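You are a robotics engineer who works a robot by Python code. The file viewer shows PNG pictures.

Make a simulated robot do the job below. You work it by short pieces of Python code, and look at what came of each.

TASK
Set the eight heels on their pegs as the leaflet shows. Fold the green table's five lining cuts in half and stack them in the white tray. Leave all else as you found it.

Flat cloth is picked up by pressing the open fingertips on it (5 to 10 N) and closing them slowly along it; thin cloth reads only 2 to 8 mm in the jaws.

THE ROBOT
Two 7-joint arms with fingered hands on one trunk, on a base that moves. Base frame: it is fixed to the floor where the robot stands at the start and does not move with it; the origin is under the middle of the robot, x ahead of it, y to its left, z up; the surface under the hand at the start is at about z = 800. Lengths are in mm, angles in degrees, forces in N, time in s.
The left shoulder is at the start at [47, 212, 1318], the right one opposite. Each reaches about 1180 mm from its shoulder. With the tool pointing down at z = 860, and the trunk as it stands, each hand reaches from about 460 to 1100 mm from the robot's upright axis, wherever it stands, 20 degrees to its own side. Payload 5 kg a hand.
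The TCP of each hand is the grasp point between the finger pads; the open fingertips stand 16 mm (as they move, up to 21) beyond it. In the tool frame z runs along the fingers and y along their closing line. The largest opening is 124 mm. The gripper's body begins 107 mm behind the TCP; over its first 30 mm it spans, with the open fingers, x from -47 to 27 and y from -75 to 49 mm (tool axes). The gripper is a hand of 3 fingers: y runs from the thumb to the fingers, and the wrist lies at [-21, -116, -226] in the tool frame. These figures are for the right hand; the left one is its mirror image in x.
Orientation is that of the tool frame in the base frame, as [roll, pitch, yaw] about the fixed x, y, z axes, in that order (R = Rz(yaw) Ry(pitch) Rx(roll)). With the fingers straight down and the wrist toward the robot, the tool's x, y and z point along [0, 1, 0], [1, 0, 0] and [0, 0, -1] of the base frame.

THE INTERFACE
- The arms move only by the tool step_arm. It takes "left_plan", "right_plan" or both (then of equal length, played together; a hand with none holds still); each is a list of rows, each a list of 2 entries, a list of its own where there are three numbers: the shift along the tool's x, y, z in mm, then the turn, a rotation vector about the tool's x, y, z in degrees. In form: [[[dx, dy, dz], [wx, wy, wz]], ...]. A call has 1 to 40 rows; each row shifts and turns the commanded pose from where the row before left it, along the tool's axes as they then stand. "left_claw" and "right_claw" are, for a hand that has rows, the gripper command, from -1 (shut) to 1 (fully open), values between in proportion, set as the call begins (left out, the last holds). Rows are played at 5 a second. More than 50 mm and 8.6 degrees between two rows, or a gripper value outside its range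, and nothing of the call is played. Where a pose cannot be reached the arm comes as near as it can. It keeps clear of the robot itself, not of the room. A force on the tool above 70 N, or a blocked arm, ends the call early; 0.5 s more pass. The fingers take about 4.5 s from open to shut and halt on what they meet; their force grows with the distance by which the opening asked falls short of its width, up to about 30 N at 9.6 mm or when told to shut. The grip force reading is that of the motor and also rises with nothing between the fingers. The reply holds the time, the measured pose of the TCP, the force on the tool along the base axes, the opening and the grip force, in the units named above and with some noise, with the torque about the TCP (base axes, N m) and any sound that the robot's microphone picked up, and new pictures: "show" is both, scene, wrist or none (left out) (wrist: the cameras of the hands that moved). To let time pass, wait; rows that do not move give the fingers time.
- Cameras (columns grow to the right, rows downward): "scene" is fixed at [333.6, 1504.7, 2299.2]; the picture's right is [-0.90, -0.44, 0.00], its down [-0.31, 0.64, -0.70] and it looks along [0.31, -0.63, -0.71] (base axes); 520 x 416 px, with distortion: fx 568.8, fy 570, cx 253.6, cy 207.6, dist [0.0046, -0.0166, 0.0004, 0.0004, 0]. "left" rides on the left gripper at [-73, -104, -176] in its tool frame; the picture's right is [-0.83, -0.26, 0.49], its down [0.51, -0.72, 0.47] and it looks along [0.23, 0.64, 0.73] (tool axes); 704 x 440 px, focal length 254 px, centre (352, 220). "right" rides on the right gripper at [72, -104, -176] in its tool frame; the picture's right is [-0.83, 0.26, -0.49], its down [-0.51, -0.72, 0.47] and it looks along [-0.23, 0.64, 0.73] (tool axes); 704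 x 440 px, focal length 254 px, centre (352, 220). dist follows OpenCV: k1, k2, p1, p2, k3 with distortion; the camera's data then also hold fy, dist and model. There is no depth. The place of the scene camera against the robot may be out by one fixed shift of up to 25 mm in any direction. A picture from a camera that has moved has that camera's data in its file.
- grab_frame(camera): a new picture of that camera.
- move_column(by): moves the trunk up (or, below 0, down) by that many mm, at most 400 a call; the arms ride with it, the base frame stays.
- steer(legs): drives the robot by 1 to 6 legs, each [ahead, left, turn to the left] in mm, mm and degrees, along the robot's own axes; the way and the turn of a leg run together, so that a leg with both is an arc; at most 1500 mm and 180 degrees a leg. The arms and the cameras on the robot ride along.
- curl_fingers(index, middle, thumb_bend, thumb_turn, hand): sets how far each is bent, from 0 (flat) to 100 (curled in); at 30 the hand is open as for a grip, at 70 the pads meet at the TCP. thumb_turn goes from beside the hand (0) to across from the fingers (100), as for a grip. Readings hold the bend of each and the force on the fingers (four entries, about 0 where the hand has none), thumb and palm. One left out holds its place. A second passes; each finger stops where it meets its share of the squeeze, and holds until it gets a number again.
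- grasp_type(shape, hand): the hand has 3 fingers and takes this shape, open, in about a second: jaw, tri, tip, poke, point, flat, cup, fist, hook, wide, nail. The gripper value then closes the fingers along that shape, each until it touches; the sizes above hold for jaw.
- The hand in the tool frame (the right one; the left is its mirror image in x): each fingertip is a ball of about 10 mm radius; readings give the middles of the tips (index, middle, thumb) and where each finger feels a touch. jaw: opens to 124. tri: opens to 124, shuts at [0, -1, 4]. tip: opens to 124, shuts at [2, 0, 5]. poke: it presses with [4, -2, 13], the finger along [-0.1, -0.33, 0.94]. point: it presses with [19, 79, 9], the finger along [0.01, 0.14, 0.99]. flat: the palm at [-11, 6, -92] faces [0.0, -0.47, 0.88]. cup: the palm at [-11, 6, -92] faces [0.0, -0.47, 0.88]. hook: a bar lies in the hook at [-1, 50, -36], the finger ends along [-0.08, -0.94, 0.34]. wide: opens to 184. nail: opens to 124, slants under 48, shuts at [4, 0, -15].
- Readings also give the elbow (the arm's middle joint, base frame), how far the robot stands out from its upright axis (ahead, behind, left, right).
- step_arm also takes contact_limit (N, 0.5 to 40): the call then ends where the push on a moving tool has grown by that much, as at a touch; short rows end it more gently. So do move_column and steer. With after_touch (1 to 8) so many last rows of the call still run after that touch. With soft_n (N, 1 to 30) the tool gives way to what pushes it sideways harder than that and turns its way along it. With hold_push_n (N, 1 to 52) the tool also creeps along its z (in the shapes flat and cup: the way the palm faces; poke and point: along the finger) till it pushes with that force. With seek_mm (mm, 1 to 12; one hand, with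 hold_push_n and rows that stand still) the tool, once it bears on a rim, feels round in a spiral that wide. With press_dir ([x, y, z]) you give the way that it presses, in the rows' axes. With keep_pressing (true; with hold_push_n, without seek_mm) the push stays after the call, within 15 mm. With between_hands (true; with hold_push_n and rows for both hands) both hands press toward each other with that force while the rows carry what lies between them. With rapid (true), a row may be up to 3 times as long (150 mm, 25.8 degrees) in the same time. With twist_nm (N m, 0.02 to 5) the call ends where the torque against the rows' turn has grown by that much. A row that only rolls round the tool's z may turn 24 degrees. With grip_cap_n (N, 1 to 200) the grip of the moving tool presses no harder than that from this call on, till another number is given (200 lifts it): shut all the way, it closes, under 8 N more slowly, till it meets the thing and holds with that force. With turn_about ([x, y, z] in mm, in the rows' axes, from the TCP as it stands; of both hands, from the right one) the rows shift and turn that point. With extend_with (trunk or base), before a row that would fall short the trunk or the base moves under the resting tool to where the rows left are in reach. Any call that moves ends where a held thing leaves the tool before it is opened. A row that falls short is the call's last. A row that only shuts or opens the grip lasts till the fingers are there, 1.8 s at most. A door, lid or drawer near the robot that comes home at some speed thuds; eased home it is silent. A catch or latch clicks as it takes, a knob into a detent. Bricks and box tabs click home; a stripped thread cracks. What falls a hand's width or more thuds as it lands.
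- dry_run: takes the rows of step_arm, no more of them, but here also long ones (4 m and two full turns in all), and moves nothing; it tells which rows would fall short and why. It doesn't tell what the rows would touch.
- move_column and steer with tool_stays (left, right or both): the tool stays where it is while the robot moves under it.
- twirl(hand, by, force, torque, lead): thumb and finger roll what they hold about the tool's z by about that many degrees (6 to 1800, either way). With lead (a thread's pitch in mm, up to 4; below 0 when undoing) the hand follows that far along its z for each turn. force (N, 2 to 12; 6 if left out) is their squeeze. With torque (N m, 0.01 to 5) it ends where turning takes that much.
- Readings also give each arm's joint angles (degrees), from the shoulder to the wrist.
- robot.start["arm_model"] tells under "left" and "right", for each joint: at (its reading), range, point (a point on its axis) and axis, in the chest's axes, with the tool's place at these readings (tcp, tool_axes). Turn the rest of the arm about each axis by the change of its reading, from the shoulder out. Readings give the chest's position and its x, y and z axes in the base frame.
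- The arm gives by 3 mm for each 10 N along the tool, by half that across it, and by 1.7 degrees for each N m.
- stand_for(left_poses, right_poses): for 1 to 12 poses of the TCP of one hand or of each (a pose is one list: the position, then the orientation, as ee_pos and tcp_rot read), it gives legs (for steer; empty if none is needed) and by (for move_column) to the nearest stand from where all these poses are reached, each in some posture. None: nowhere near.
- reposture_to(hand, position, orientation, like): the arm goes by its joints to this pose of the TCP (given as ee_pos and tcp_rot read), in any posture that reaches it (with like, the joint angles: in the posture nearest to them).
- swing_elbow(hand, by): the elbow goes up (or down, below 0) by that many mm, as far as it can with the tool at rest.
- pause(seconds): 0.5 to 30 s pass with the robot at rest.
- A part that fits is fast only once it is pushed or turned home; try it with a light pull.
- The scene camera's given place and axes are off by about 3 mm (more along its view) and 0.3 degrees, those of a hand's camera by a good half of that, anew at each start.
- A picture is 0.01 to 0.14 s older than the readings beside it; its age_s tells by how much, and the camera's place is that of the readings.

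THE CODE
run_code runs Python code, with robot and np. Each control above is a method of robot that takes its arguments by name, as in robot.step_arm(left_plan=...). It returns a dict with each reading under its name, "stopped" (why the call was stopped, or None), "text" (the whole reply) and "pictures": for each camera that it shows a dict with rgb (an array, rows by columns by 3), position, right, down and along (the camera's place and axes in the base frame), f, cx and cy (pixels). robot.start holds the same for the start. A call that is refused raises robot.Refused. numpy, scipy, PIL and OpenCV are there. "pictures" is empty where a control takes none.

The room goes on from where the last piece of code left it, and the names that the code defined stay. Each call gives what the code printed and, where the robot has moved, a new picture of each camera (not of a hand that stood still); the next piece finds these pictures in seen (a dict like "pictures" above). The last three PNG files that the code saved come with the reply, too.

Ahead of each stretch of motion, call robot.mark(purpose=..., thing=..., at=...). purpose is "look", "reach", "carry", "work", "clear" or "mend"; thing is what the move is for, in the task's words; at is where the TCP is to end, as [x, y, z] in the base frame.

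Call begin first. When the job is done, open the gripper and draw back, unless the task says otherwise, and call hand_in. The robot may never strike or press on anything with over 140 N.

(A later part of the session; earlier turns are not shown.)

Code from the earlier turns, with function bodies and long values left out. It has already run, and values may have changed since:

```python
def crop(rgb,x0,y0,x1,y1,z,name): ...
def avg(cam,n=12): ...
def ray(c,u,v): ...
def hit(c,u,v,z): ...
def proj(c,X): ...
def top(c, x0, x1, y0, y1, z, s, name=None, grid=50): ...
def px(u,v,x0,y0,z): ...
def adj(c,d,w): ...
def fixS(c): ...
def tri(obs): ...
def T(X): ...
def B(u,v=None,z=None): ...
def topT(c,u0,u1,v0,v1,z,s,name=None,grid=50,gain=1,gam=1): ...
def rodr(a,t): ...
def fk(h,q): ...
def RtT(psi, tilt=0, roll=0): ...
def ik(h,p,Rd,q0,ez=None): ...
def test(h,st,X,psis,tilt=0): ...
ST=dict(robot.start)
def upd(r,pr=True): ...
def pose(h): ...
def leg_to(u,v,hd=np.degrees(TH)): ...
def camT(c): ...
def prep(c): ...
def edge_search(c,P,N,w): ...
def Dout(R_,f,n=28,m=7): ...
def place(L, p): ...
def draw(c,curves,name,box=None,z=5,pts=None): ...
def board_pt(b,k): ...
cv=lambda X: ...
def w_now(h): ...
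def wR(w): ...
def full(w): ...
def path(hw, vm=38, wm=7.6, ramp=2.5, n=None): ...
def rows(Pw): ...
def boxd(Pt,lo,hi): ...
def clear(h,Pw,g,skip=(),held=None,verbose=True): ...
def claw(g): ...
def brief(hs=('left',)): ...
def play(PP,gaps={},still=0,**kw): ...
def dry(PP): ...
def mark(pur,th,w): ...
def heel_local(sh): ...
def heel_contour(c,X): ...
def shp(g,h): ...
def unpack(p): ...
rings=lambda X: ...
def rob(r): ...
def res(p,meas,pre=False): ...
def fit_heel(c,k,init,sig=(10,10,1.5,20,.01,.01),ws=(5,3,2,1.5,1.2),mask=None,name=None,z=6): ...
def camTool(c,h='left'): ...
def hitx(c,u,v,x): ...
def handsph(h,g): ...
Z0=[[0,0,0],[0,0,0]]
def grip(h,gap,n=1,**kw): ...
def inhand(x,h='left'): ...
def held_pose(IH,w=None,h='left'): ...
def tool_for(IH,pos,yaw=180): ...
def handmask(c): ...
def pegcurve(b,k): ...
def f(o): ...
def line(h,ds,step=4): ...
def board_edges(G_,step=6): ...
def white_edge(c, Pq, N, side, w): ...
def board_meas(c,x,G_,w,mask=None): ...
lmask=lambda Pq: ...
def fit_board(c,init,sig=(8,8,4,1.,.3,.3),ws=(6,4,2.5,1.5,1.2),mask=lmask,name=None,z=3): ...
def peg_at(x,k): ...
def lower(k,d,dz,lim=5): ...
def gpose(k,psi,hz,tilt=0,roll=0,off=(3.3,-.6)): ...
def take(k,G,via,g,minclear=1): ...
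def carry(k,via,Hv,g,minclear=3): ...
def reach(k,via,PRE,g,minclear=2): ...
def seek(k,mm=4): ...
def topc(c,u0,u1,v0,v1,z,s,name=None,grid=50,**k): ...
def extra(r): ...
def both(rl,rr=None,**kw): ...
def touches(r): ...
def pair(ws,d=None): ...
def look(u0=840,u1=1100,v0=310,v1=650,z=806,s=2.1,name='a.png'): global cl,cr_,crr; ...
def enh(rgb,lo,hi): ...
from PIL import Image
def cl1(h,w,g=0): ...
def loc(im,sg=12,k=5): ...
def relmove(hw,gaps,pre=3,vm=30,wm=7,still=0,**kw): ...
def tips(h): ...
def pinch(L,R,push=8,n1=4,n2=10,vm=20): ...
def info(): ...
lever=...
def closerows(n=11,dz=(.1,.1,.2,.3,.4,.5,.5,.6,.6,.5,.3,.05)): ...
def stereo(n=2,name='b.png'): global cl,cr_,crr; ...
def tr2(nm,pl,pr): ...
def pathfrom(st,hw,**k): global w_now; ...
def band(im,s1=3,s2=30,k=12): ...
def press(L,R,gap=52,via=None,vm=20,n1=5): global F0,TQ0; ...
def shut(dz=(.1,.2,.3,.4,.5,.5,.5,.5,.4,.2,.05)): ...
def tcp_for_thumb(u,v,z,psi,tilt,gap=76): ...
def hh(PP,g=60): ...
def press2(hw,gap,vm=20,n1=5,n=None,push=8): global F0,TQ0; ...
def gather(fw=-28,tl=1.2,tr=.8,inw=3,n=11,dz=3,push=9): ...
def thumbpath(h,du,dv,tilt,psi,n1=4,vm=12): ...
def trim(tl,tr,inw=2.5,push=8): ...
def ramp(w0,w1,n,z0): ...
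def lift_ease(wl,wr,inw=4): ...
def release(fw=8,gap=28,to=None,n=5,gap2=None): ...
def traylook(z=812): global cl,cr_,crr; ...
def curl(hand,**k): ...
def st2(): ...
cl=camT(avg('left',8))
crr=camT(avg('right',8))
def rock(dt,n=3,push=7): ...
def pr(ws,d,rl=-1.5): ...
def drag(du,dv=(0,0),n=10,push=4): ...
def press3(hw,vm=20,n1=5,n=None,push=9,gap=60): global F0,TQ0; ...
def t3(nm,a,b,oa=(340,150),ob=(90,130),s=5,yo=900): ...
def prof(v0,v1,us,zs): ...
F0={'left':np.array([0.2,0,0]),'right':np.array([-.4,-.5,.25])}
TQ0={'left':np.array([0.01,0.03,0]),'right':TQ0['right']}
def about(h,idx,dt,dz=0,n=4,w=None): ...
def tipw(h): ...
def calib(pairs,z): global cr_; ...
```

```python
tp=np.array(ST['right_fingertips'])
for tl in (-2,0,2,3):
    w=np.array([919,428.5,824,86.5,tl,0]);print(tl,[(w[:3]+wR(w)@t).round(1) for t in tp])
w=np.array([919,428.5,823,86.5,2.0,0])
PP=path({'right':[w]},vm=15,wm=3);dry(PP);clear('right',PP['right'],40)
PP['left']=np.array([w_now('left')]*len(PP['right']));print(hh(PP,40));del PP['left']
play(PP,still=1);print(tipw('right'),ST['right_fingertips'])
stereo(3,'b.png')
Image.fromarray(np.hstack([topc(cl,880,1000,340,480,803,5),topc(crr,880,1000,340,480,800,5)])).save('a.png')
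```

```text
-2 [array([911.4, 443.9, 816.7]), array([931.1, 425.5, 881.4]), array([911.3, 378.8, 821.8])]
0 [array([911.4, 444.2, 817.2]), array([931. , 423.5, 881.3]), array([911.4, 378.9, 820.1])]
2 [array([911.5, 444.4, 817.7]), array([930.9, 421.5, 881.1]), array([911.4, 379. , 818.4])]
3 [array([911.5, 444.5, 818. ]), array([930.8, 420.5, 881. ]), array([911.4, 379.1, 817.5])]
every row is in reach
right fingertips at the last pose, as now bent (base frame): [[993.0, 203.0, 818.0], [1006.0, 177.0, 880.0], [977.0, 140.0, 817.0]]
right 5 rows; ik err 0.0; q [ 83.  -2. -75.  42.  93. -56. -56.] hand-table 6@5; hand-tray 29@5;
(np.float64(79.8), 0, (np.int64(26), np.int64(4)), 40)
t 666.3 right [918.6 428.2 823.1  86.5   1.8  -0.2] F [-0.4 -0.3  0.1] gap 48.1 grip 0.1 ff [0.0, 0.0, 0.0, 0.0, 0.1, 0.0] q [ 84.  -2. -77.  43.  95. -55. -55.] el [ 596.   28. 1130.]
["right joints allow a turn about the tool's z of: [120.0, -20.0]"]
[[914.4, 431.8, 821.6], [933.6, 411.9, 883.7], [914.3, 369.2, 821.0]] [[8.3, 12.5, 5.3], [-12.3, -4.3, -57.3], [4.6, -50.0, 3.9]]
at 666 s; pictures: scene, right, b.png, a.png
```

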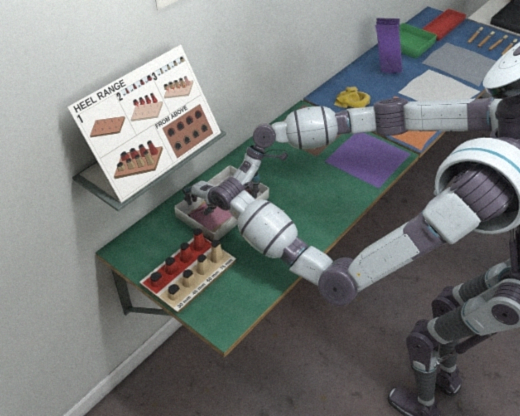

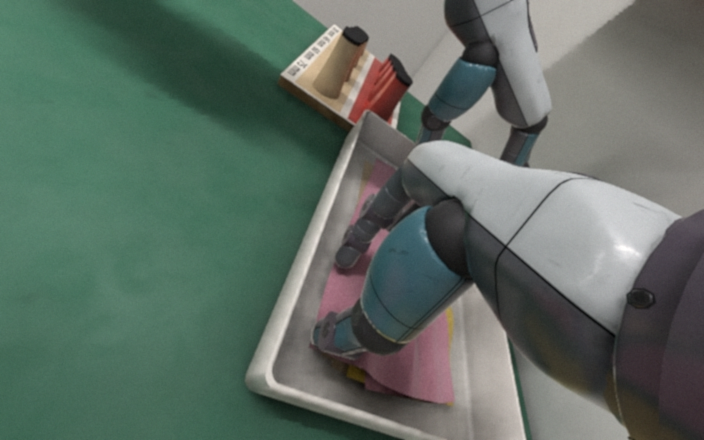

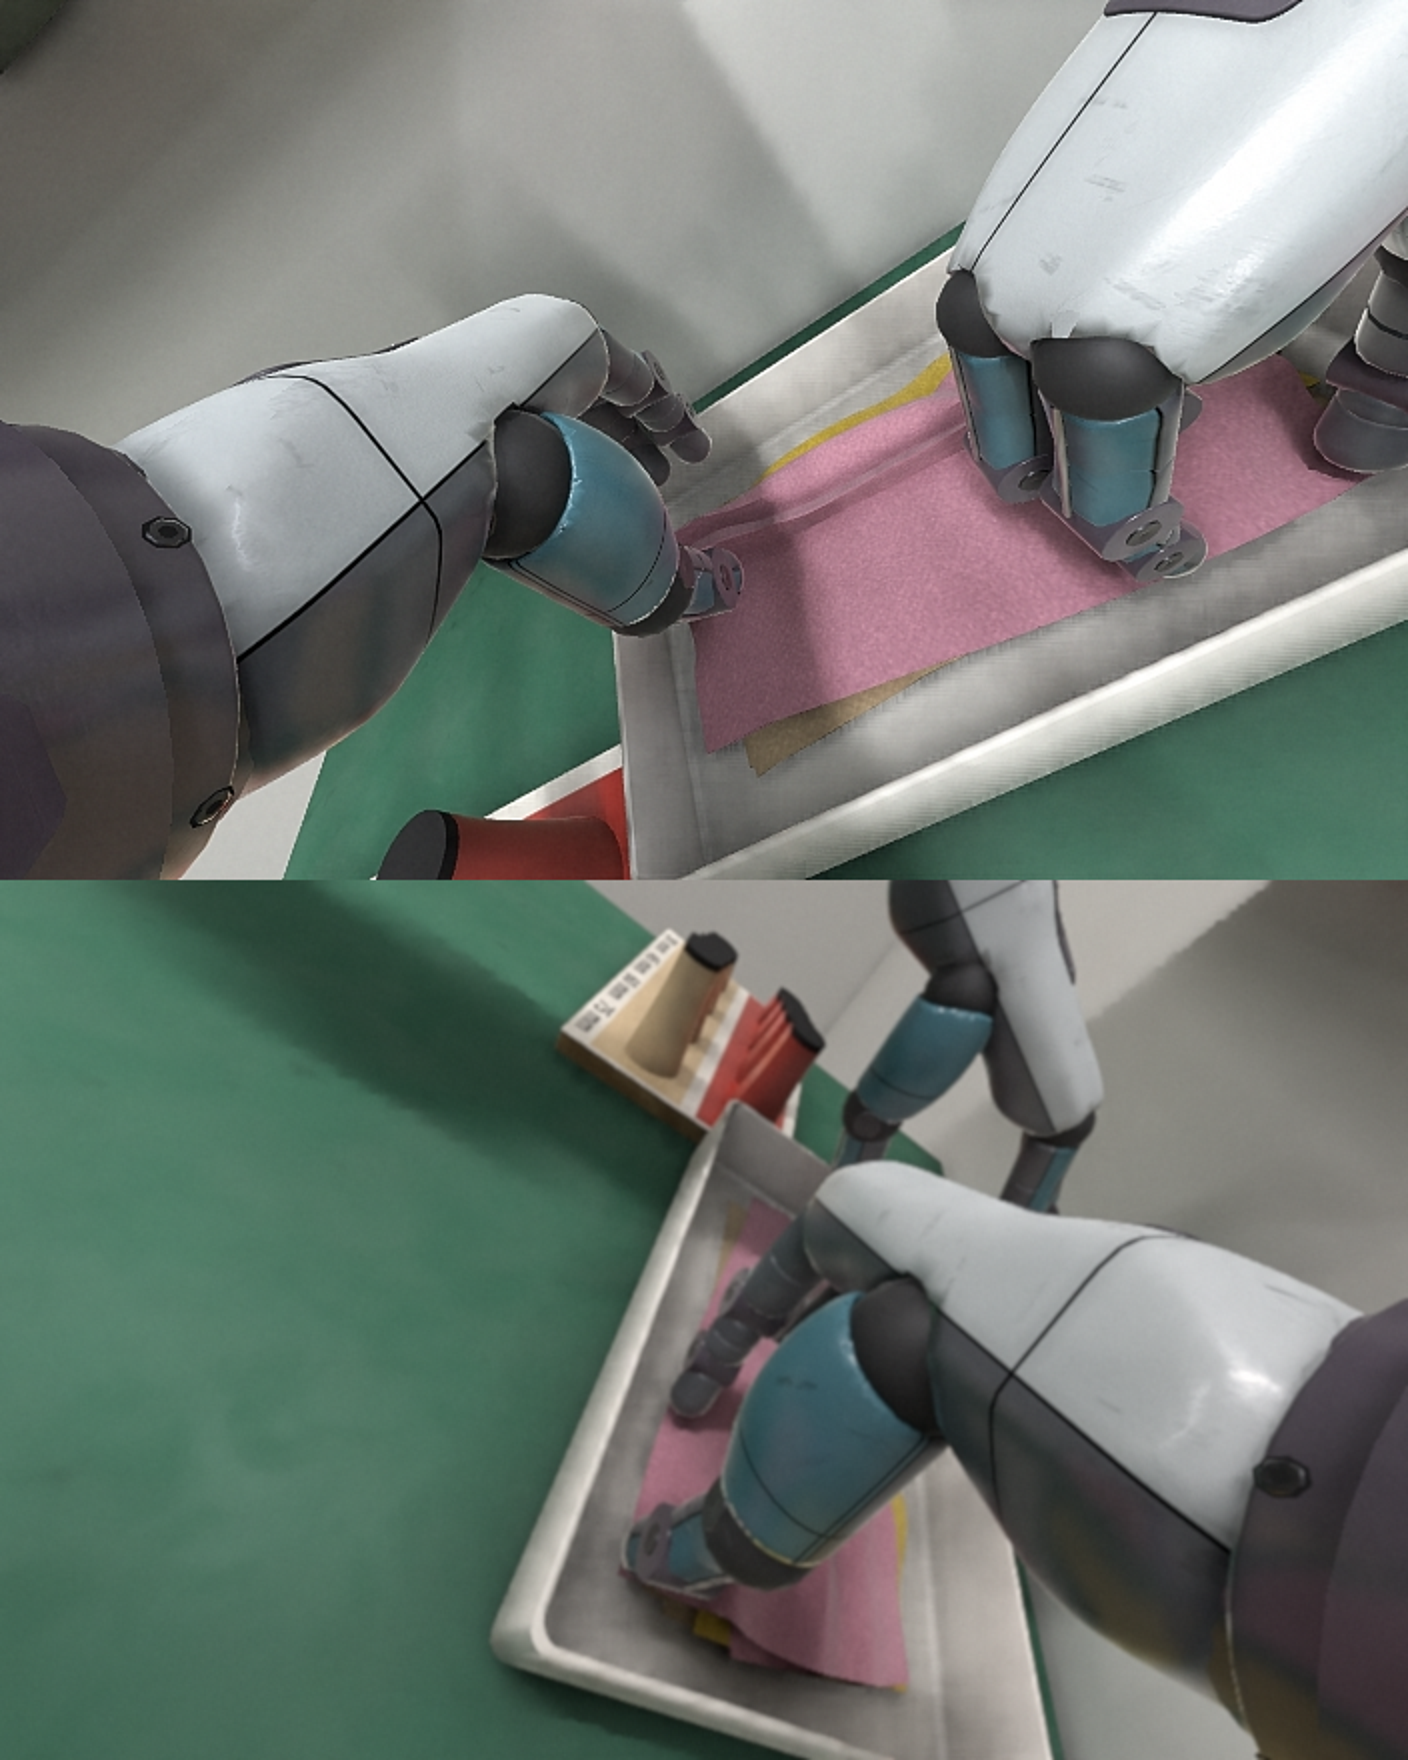

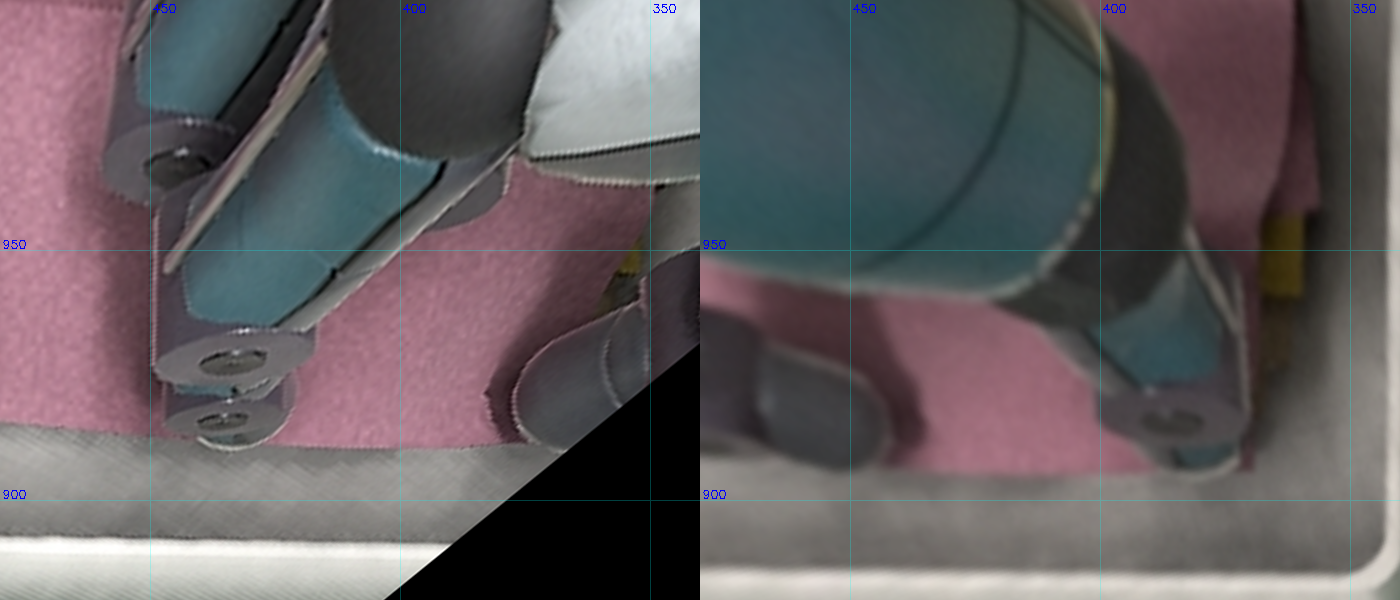

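```python
TQ0['right']=T(np.array(ST['right_torque'],float));F0['right']=T(np.array(ST['right_contact_force'],float))
w=w_now('right');R_=rows(np.array([w,w+[2,0.5,-2,0,0,0]]))+[Z0]*5
r=upd(robot.step_arm(right_plan=R_,hold_push_n=5));brief(['right']);extra(r)
print(lever('right'),ST['right_fingertips'],[(w_now('right')[:3]+wR(w_now('right'))@t).round(1) for t in np.array(ST['right_fingertips'])])
def look2(u0=880,u1=1000,v0=340,v1=480,z=803,s=5,n=3):
    stereo(n,'b.png')
    Image.fromarray(np.hstack([topc(cl,u0,u1,v0,v1,z,s),topc(crr,u0,u1,v0,v1,z-3,s)])).save('a.png')
look2()
```

```text
t 667.6 right [920.5 429.3 818.5  86.5   1.4  -0.3] F [-1.  -0.1  5.3] gap 48.7 grip 0.0 ff [0.1, 0.1, 0.0, 0.1, 0.1, 0.0] q [ 84.  -3. -77.  41.  95. -55. -56.] el [ 595.   36. 1130.]
[  5.2  -1.5 -56. ] [[8.3, 12.5, 5.3], [-12.3, -4.3, -57.3], [4.2, -51.5, 4.1]] [array([913. , 442.4, 813.5]), array([932.1, 422.9, 875.7]), array([913.2, 378.3, 813.1])]
at 668 s; pictures: scene, right, b.png, a.png
```

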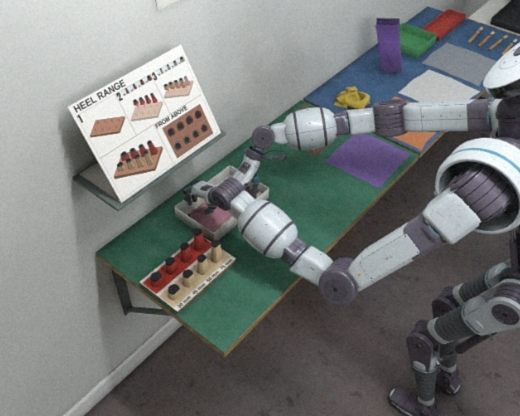

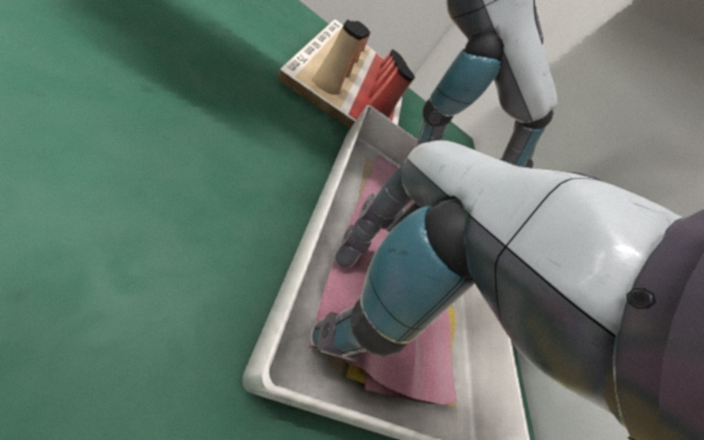

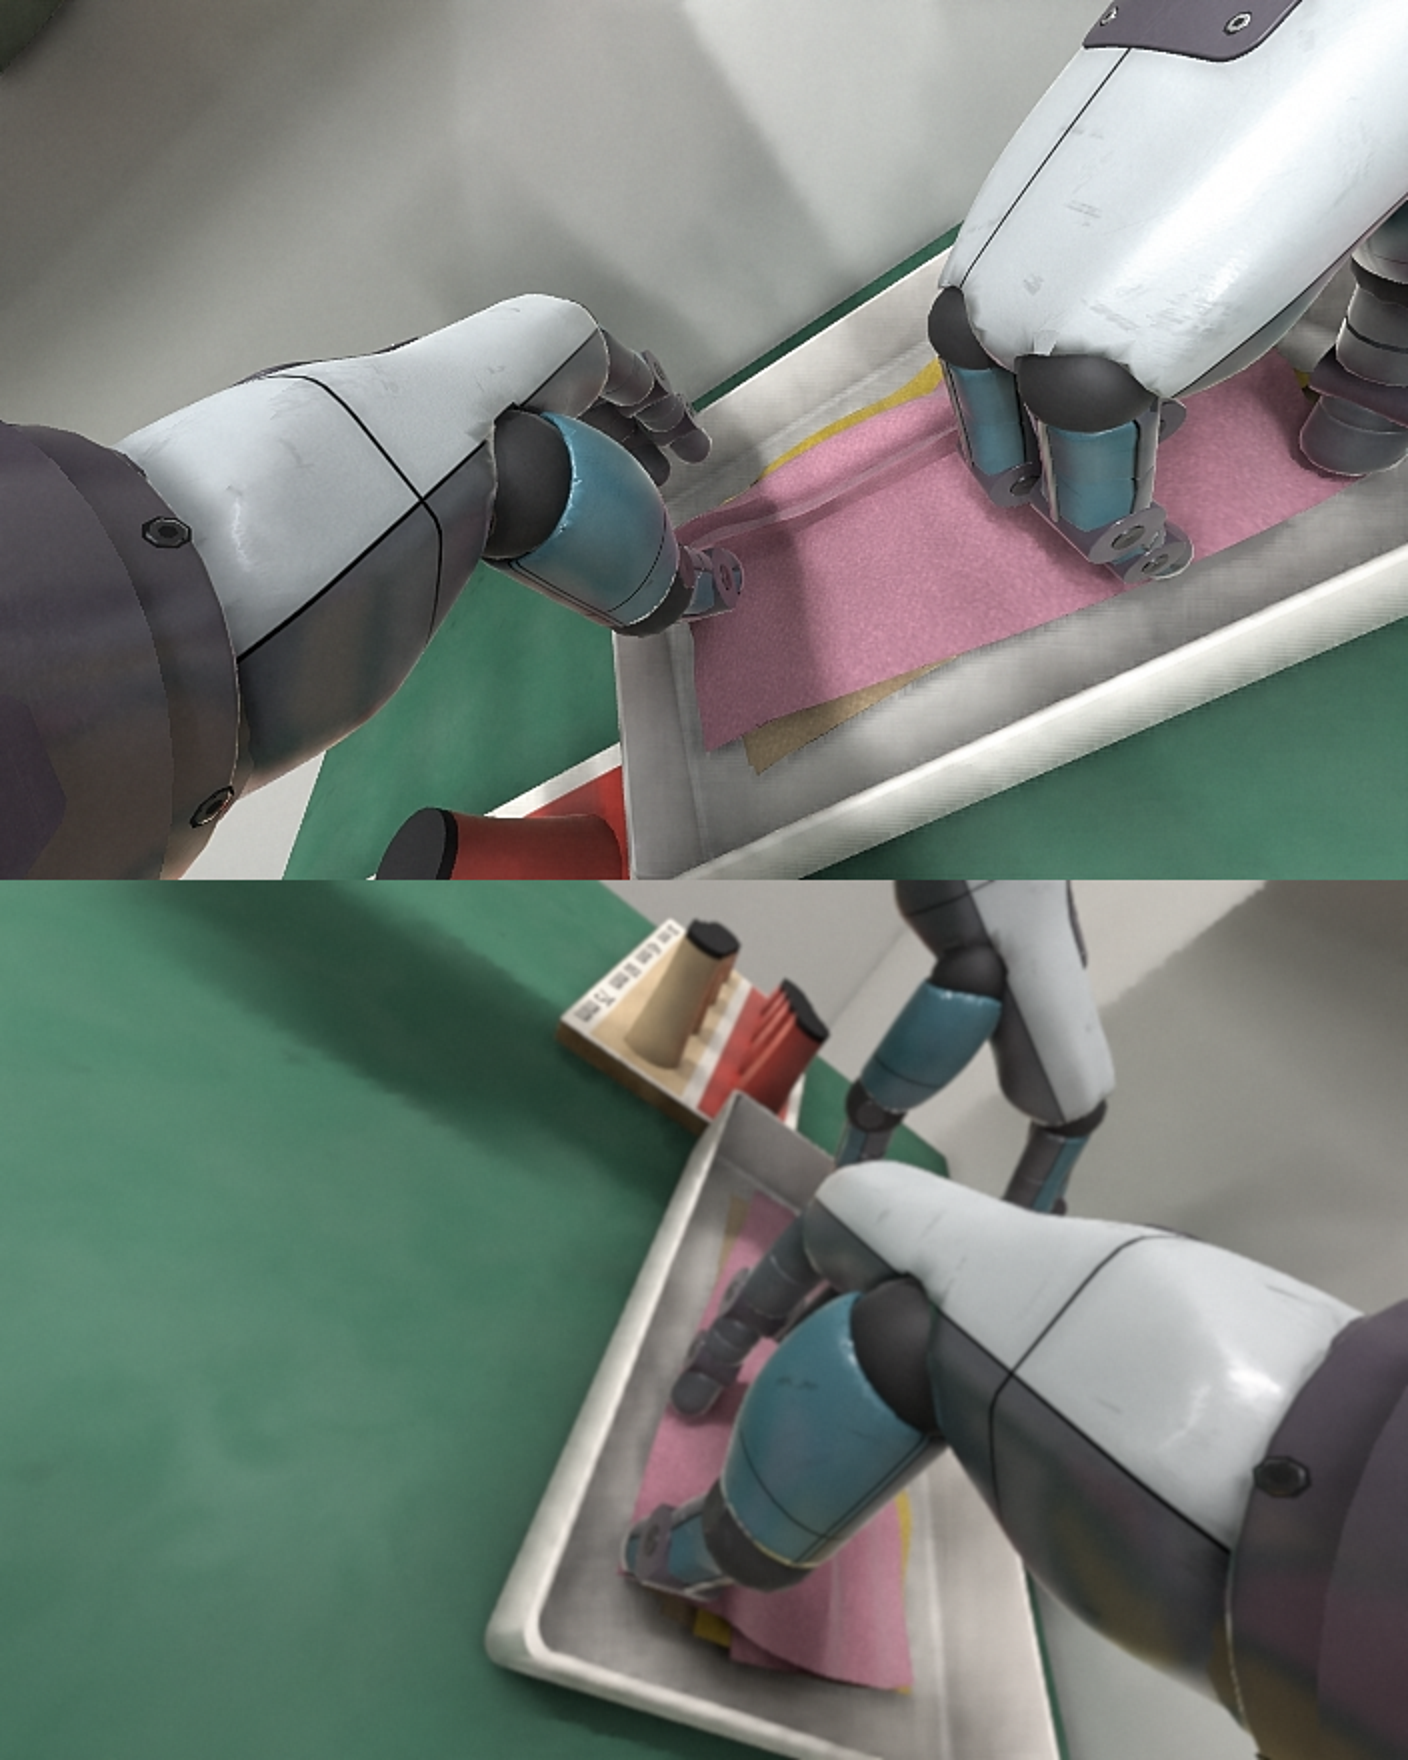

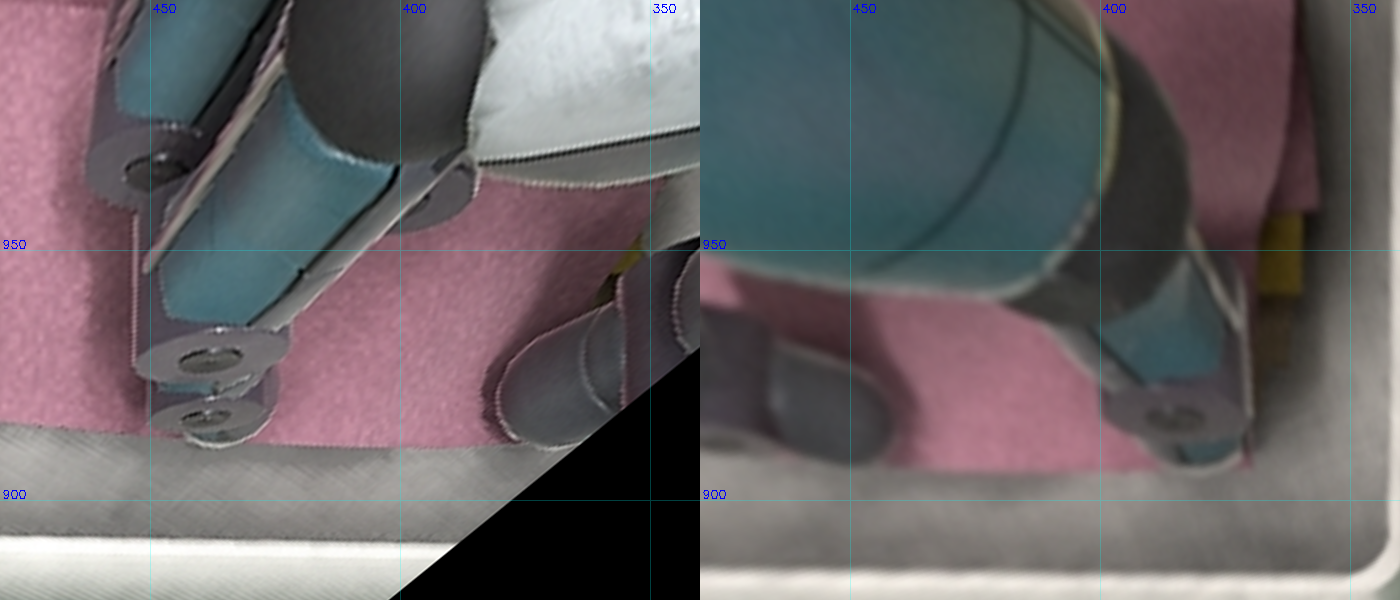

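```python
A=about('right',[2],-2.4,n=3)
r=upd(robot.step_arm(right_plan=rows(A)+[Z0],hold_push_n=6));brief(['right']);extra(r)
def tt(h='right'): return [(w_now(h)[:3]+wR(w_now(h))@t).round(1).tolist() for t in np.array(ST[h+'_fingertips'])]
print(lever('right'),ST['right_fingertips'],tt())
```

```text
t 668.6 right [920.7 429.9 817.2  86.5  -0.2  -0.1] F [-1.9  0.4  4.3] gap 48.4 grip 1.8 ff [3.5, 0.0, 0.0, 0.0, 0.1, 0.0] q [ 85.  -4. -78.  40.  94. -56. -56.] el [ 596.   45. 1134.]
[ 4.2 -5.2  1.1] [[9.0, 12.0, 4.5], [-12.3, -4.3, -57.3], [4.2, -51.5, 4.1]] [[912.5, 442.4, 812.6], [932.6, 425.0, 874.5], [913.4, 378.7, 813.3]]
at 669 s; pictures: scene
```

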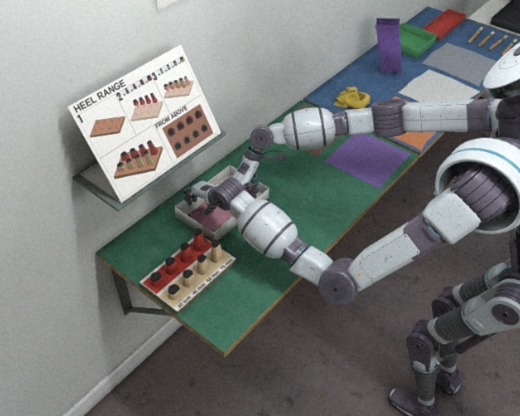

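```python
A=about('right',[0],0.7,n=1)
r=upd(robot.step_arm(right_plan=rows(A)+[Z0],hold_push_n=7));brief(['right']);extra(r)
print(lever('right'),ST['right_fingertips'],tt())
r=curl('right',thumb_bend=58);brief(['right']);print(lever('right'),ST['right_fingertips'],tt())
look2()
```

```text
t 669.6 right [920.9 429.6 817.6  86.4   0.3  -0.2] F [ 0.3 -0.   8.9] gap 48.4 grip 4.1 ff [7.4, 0.1, 0.0, 0.0, 0.0, 0.0] q [ 84.  -4. -77.  40.  94. -55. -56.] el [ 595.   42. 1133.]
[ 8.8 -8.   3.8] [[8.6, 11.9, 5.9], [-12.3, -4.3, -57.3], [4.2, -51.5, 4.1]] [[913.1, 442.1, 811.7], [932.7, 424.3, 874.9], [913.5, 378.5, 813.2]]
t 670.5 right [921.1 428.5 817.8  86.4  -0.2  -0.3] F [-0.5 -1.9  9.1] gap 33.1 grip 0.1 ff [0.0, 0.0, 0.1, 0.0, 0.0, 0.0] q [ 85.  -4. -78.  40.  94. -56. -55.] el [ 596.   43. 1134.]
[  9.   -0.8 -46.1] [[8.7, 13.1, 4.9], [-12.3, -4.3, -57.3], [4.8, -35.0, 4.1]] [[913.2, 442.1, 812.8], [932.8, 423.7, 875.2], [914.1, 393.9, 813.8]]
at 671 s; pictures: scene, right, b.png, a.png
```

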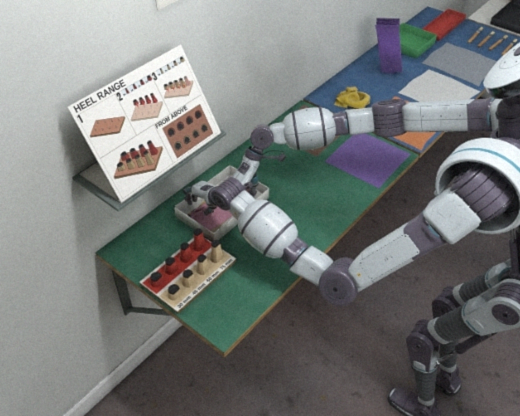

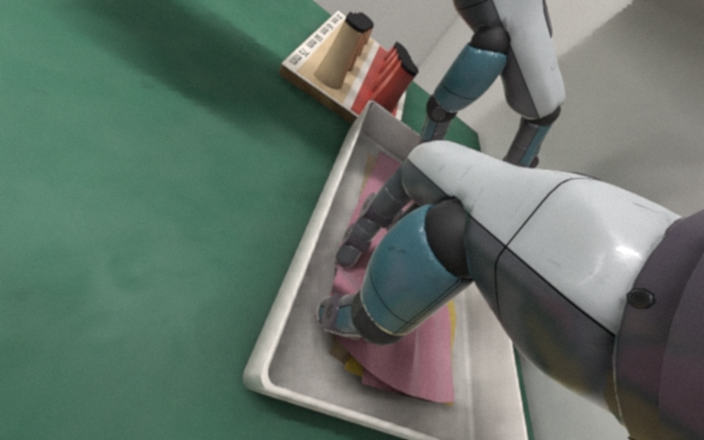

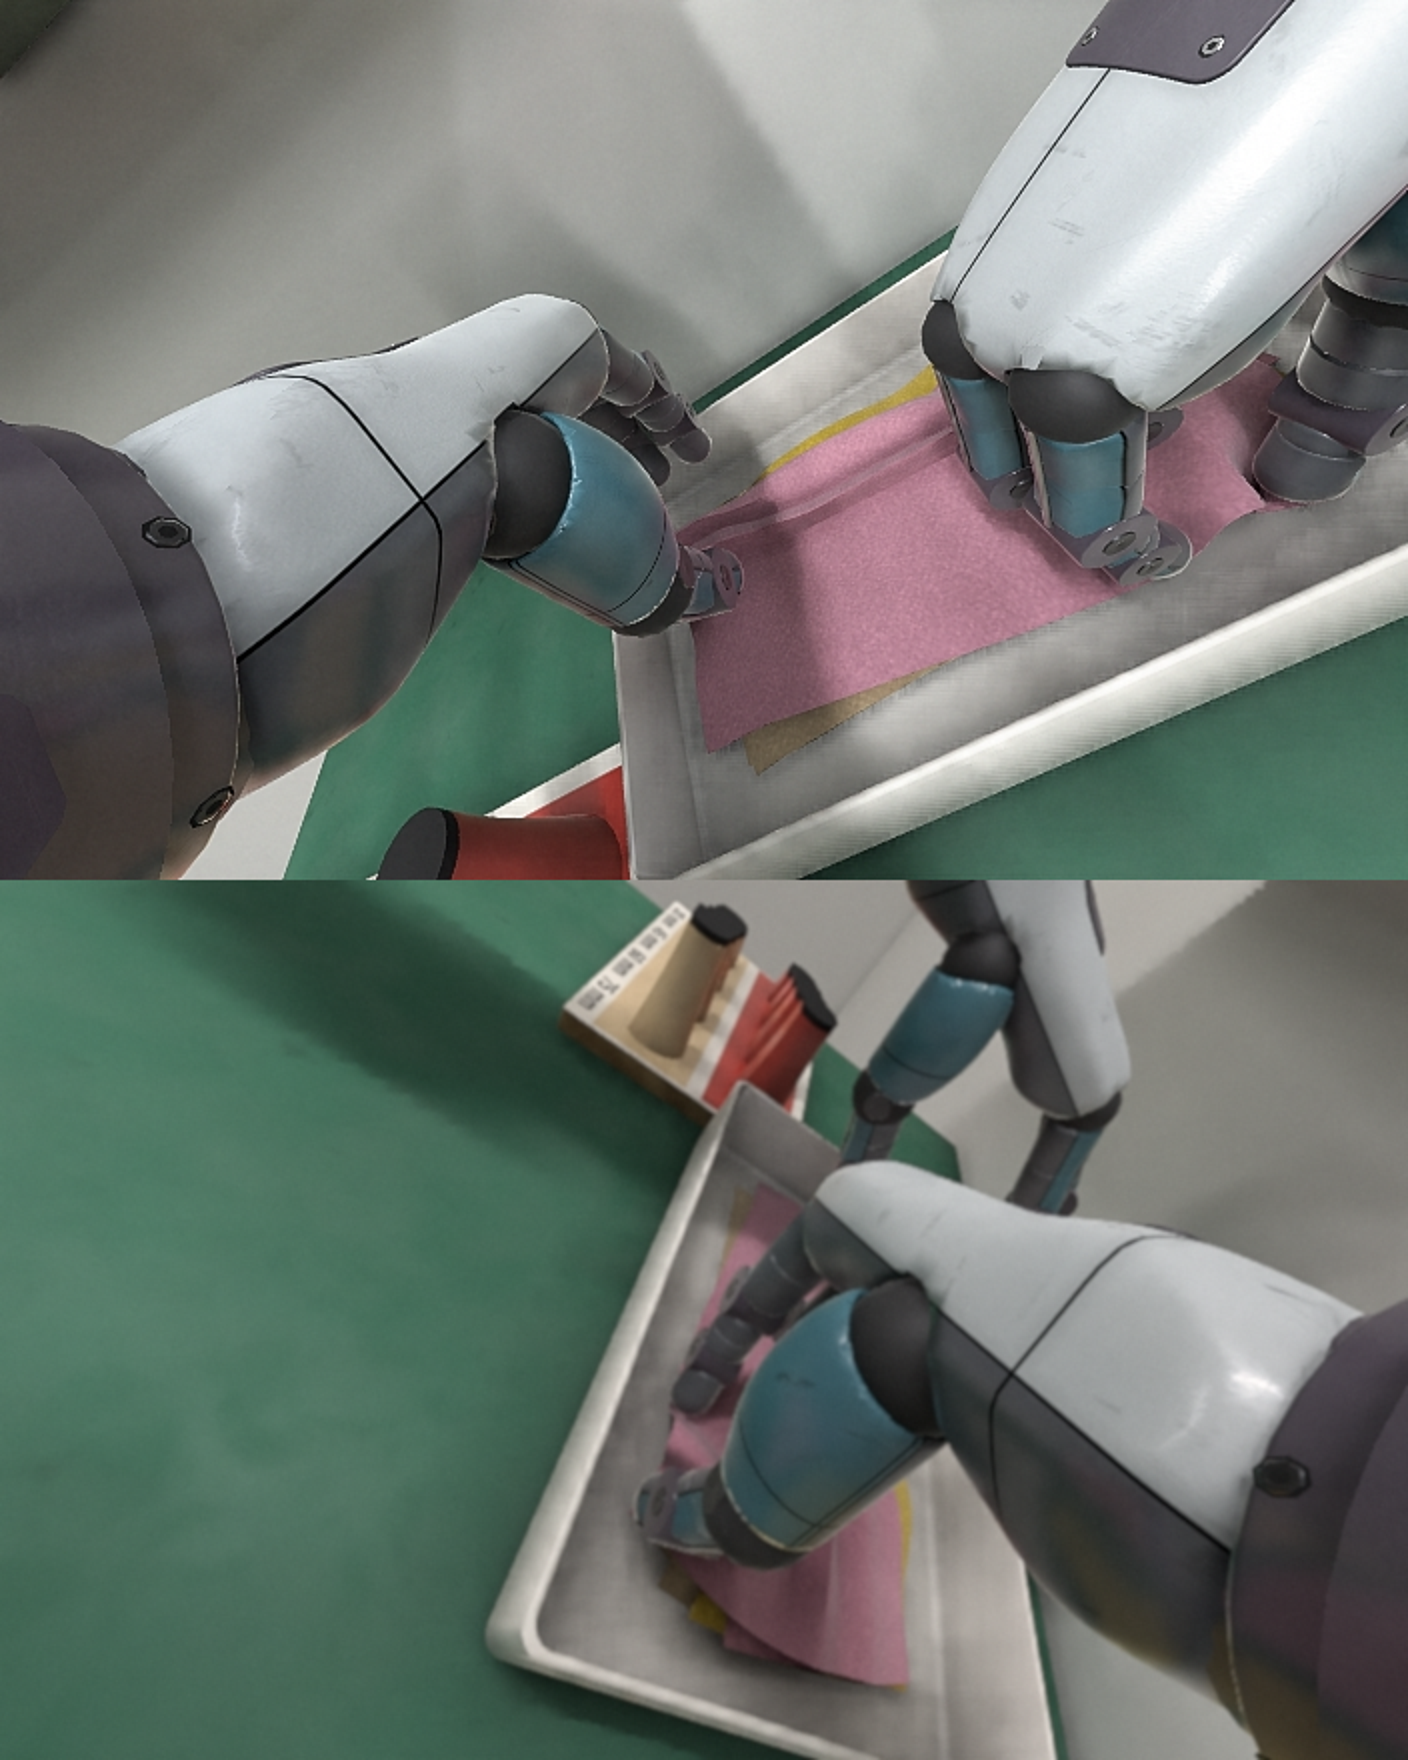

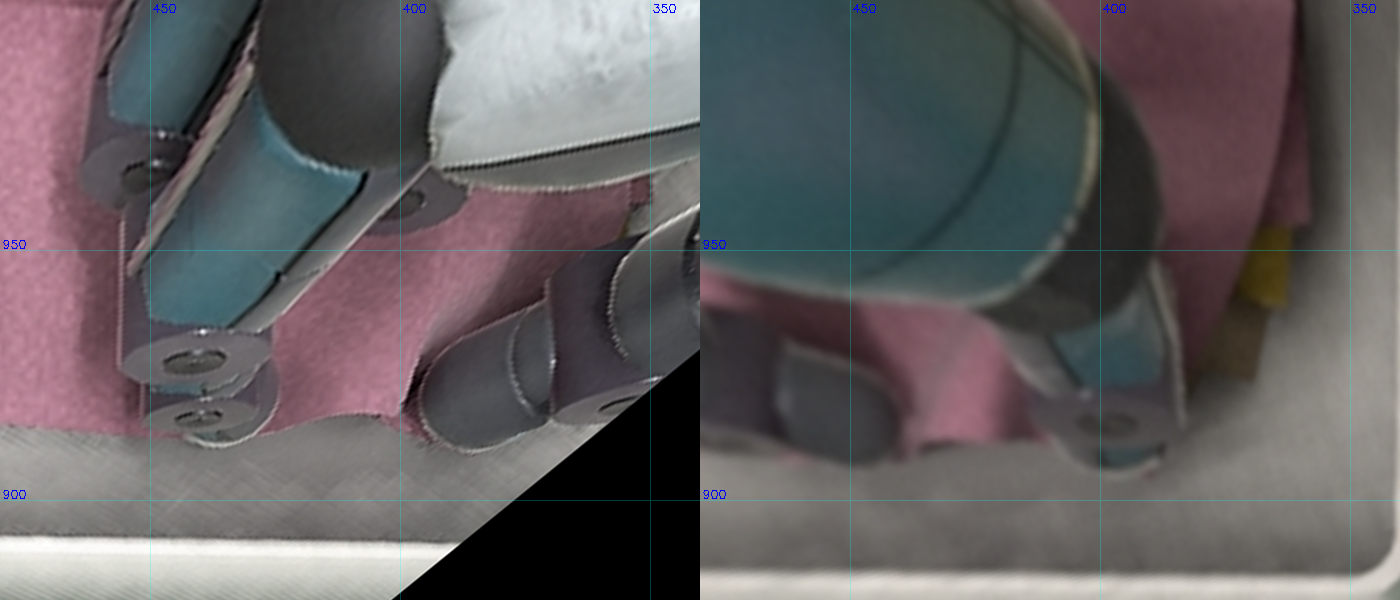

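```python
A=about('right',[2],-1.0,n=1);A[1,0]+=1.0
r=upd(robot.step_arm(right_plan=rows(A)+[Z0],hold_push_n=5));brief(['right']);extra(r)
print(lever('right'),ST['right_fingertips'],tt())
r=curl('right',thumb_bend=71);brief(['right']);print(lever('right'),ST['right_fingertips'],tt())
look2()
```

```text
t 671.5 right [921.8 429.5 817.5  86.4  -1.   -0. ] F [-0.9 -1.3  4.6] gap 31.0 grip 0.1 ff [0.7, 0.1, 0.1, 0.1, 0.1, 0.0] q [ 85.  -4. -78.  39.  94. -56. -55.] el [ 596.   49. 1136.]
[  4.5  -5.2 -24.3] [[8.7, 13.1, 4.9], [-12.3, -4.3, -57.3], [6.4, -33.2, 4.2]] [[914.0, 443.1, 812.4], [933.9, 425.5, 874.9], [913.4, 396.7, 813.9]]
t 672.8 right [922.  430.3 817.9  86.4  -0.7   0. ] F [-0.2 -0.5  4.9] gap 8.1 grip 0.3 ff [0.8, 0.0, 0.1, 0.1, 0.0, 0.0] q [ 85.  -4. -78.  39.  94. -56. -55.] el [ 596.   49. 1136.]
[ 4.8 -1.  -4.6] [[8.1, 11.6, 5.0], [-12.3, -4.3, -57.3], [6.7, -11.1, 3.6]] [[914.6, 442.3, 812.8], [934.0, 425.9, 875.2], [914.6, 419.6, 814.4]]
at 673 s; pictures: scene, right, b.png, a.png
```

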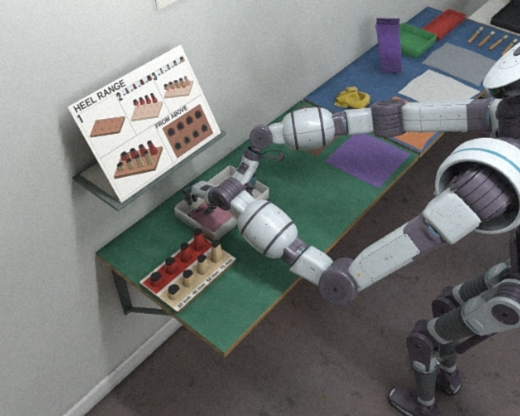

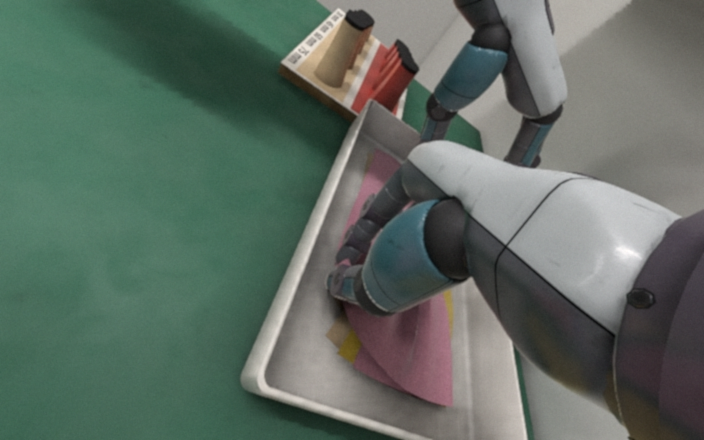

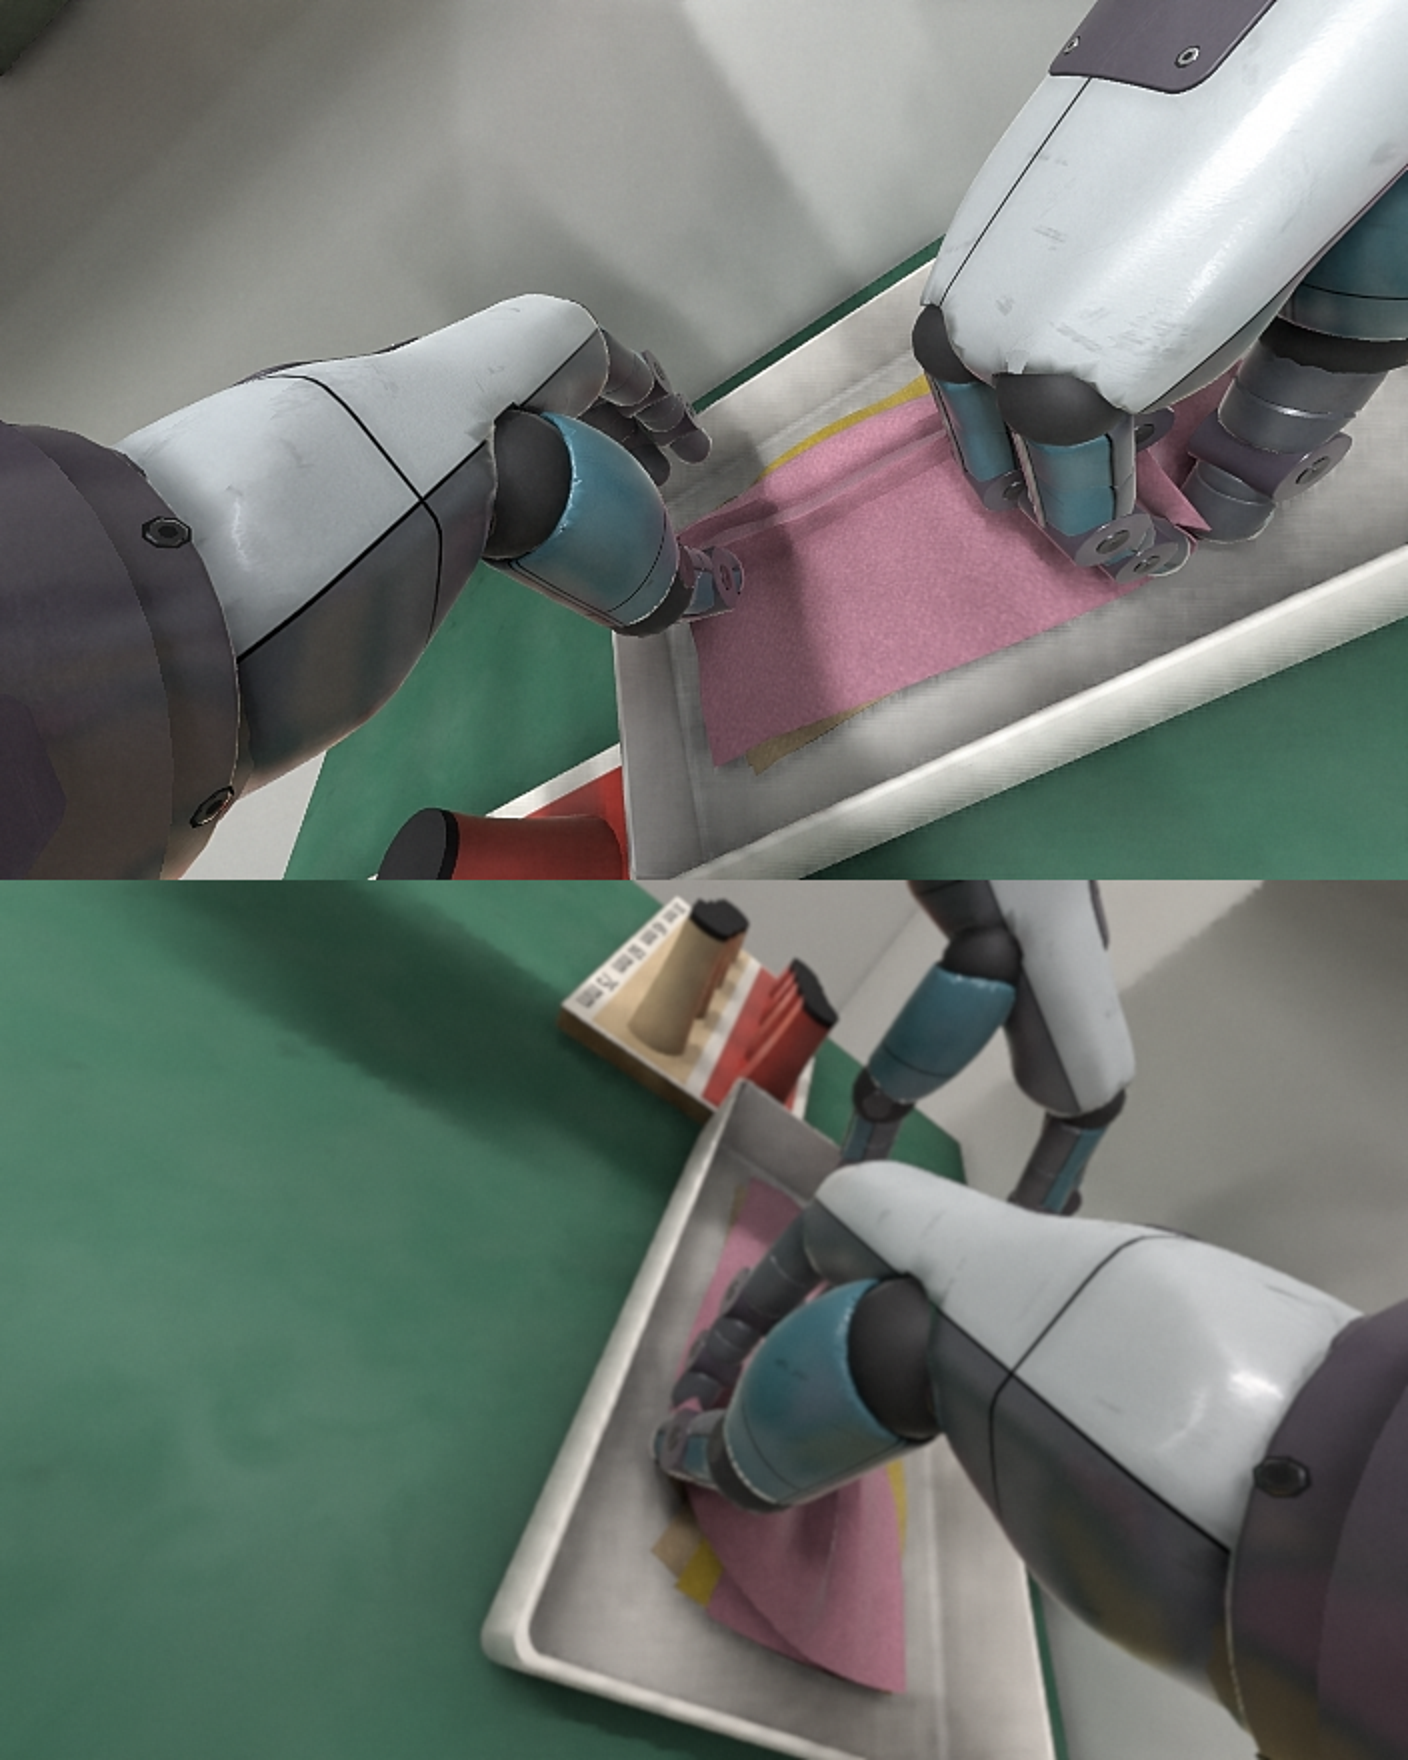

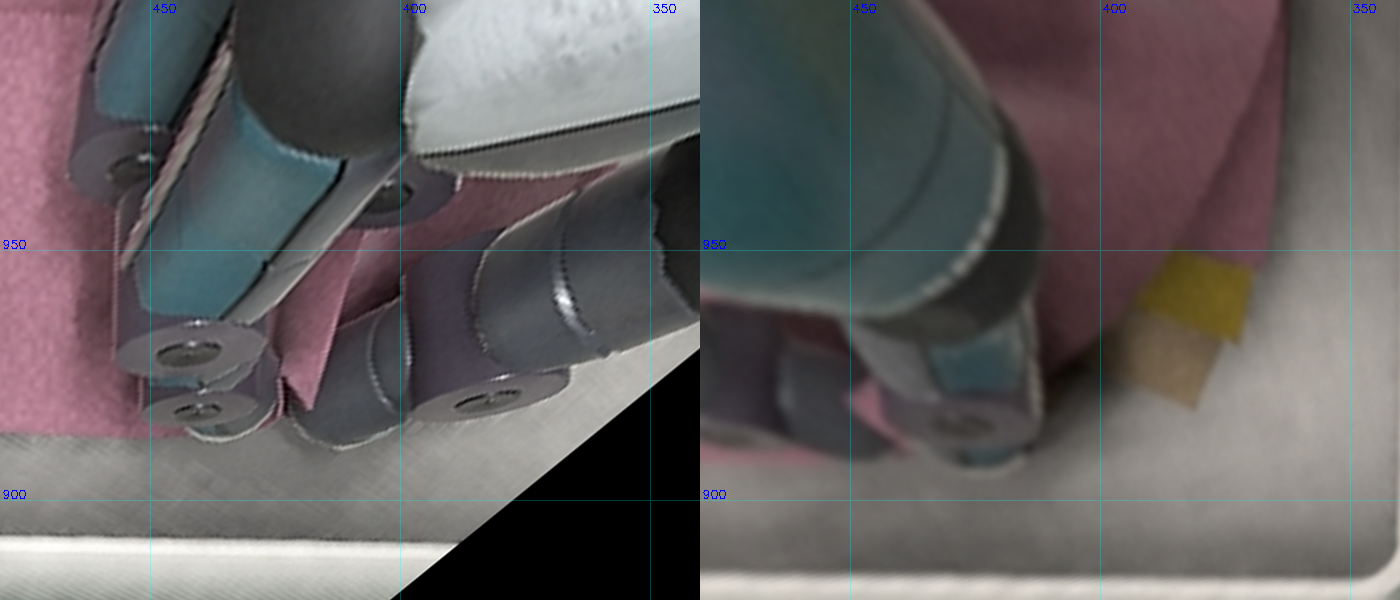

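```python
r=curl('right',index=77,thumb_bend=77);brief(['right']);print(lever('right'),ST['right_fingertips'],ST['right_bend'])
w=w_now('right')
PP=path({'right':[w+[1,-4,10,0,0,0],w+[6,-12,32,0,0,0]]},vm=8)
play(PP,still=1);print(ST['right_fingertips'],tt())
look2(880,1060,330,480,803,4.5)
```

```text
t 674.0 right [922.4 429.7 816.9  86.4  -0.8  -0.1] F [-0.1 -1.1  3.5] gap 4.9 grip 0.2 ff [0.1, 0.1, 0.0, 0.0, 0.0, 0.0] q [ 85.  -4. -78.  39.  94. -56. -55.] el [ 596.   48. 1136.]
[ 3.4  6.4 -1.4] [[8.7, 10.0, 3.1], [-12.3, -4.3, -57.3], [9.5, -8.7, 3.7]] [70.0, 93.0, 71.0, 99.0]
t 675.9 right [927.3 417.4 846.3  86.3  -0.8   0. ] F [-0.7 -0.3 -0.2] gap 4.6 grip 0.1 ff [0.1, 0.0, 0.1, 0.0, 0.0, 0.1] q [ 88.  -2. -81.  43.  97. -56. -53.] el [ 605.   26. 1155.]
["right joints allow a turn about the tool's z of: [120.0, -20.0]"]
[[8.7, 10.0, 3.1], [-12.3, -4.3, -57.3], [9.5, -8.7, 3.7]] [[919.3, 427.9, 843.1], [939.4, 413.1, 903.7], [917.3, 409.3, 842.7]]
at 676 s; pictures: scene, right, b.png, a.png
```

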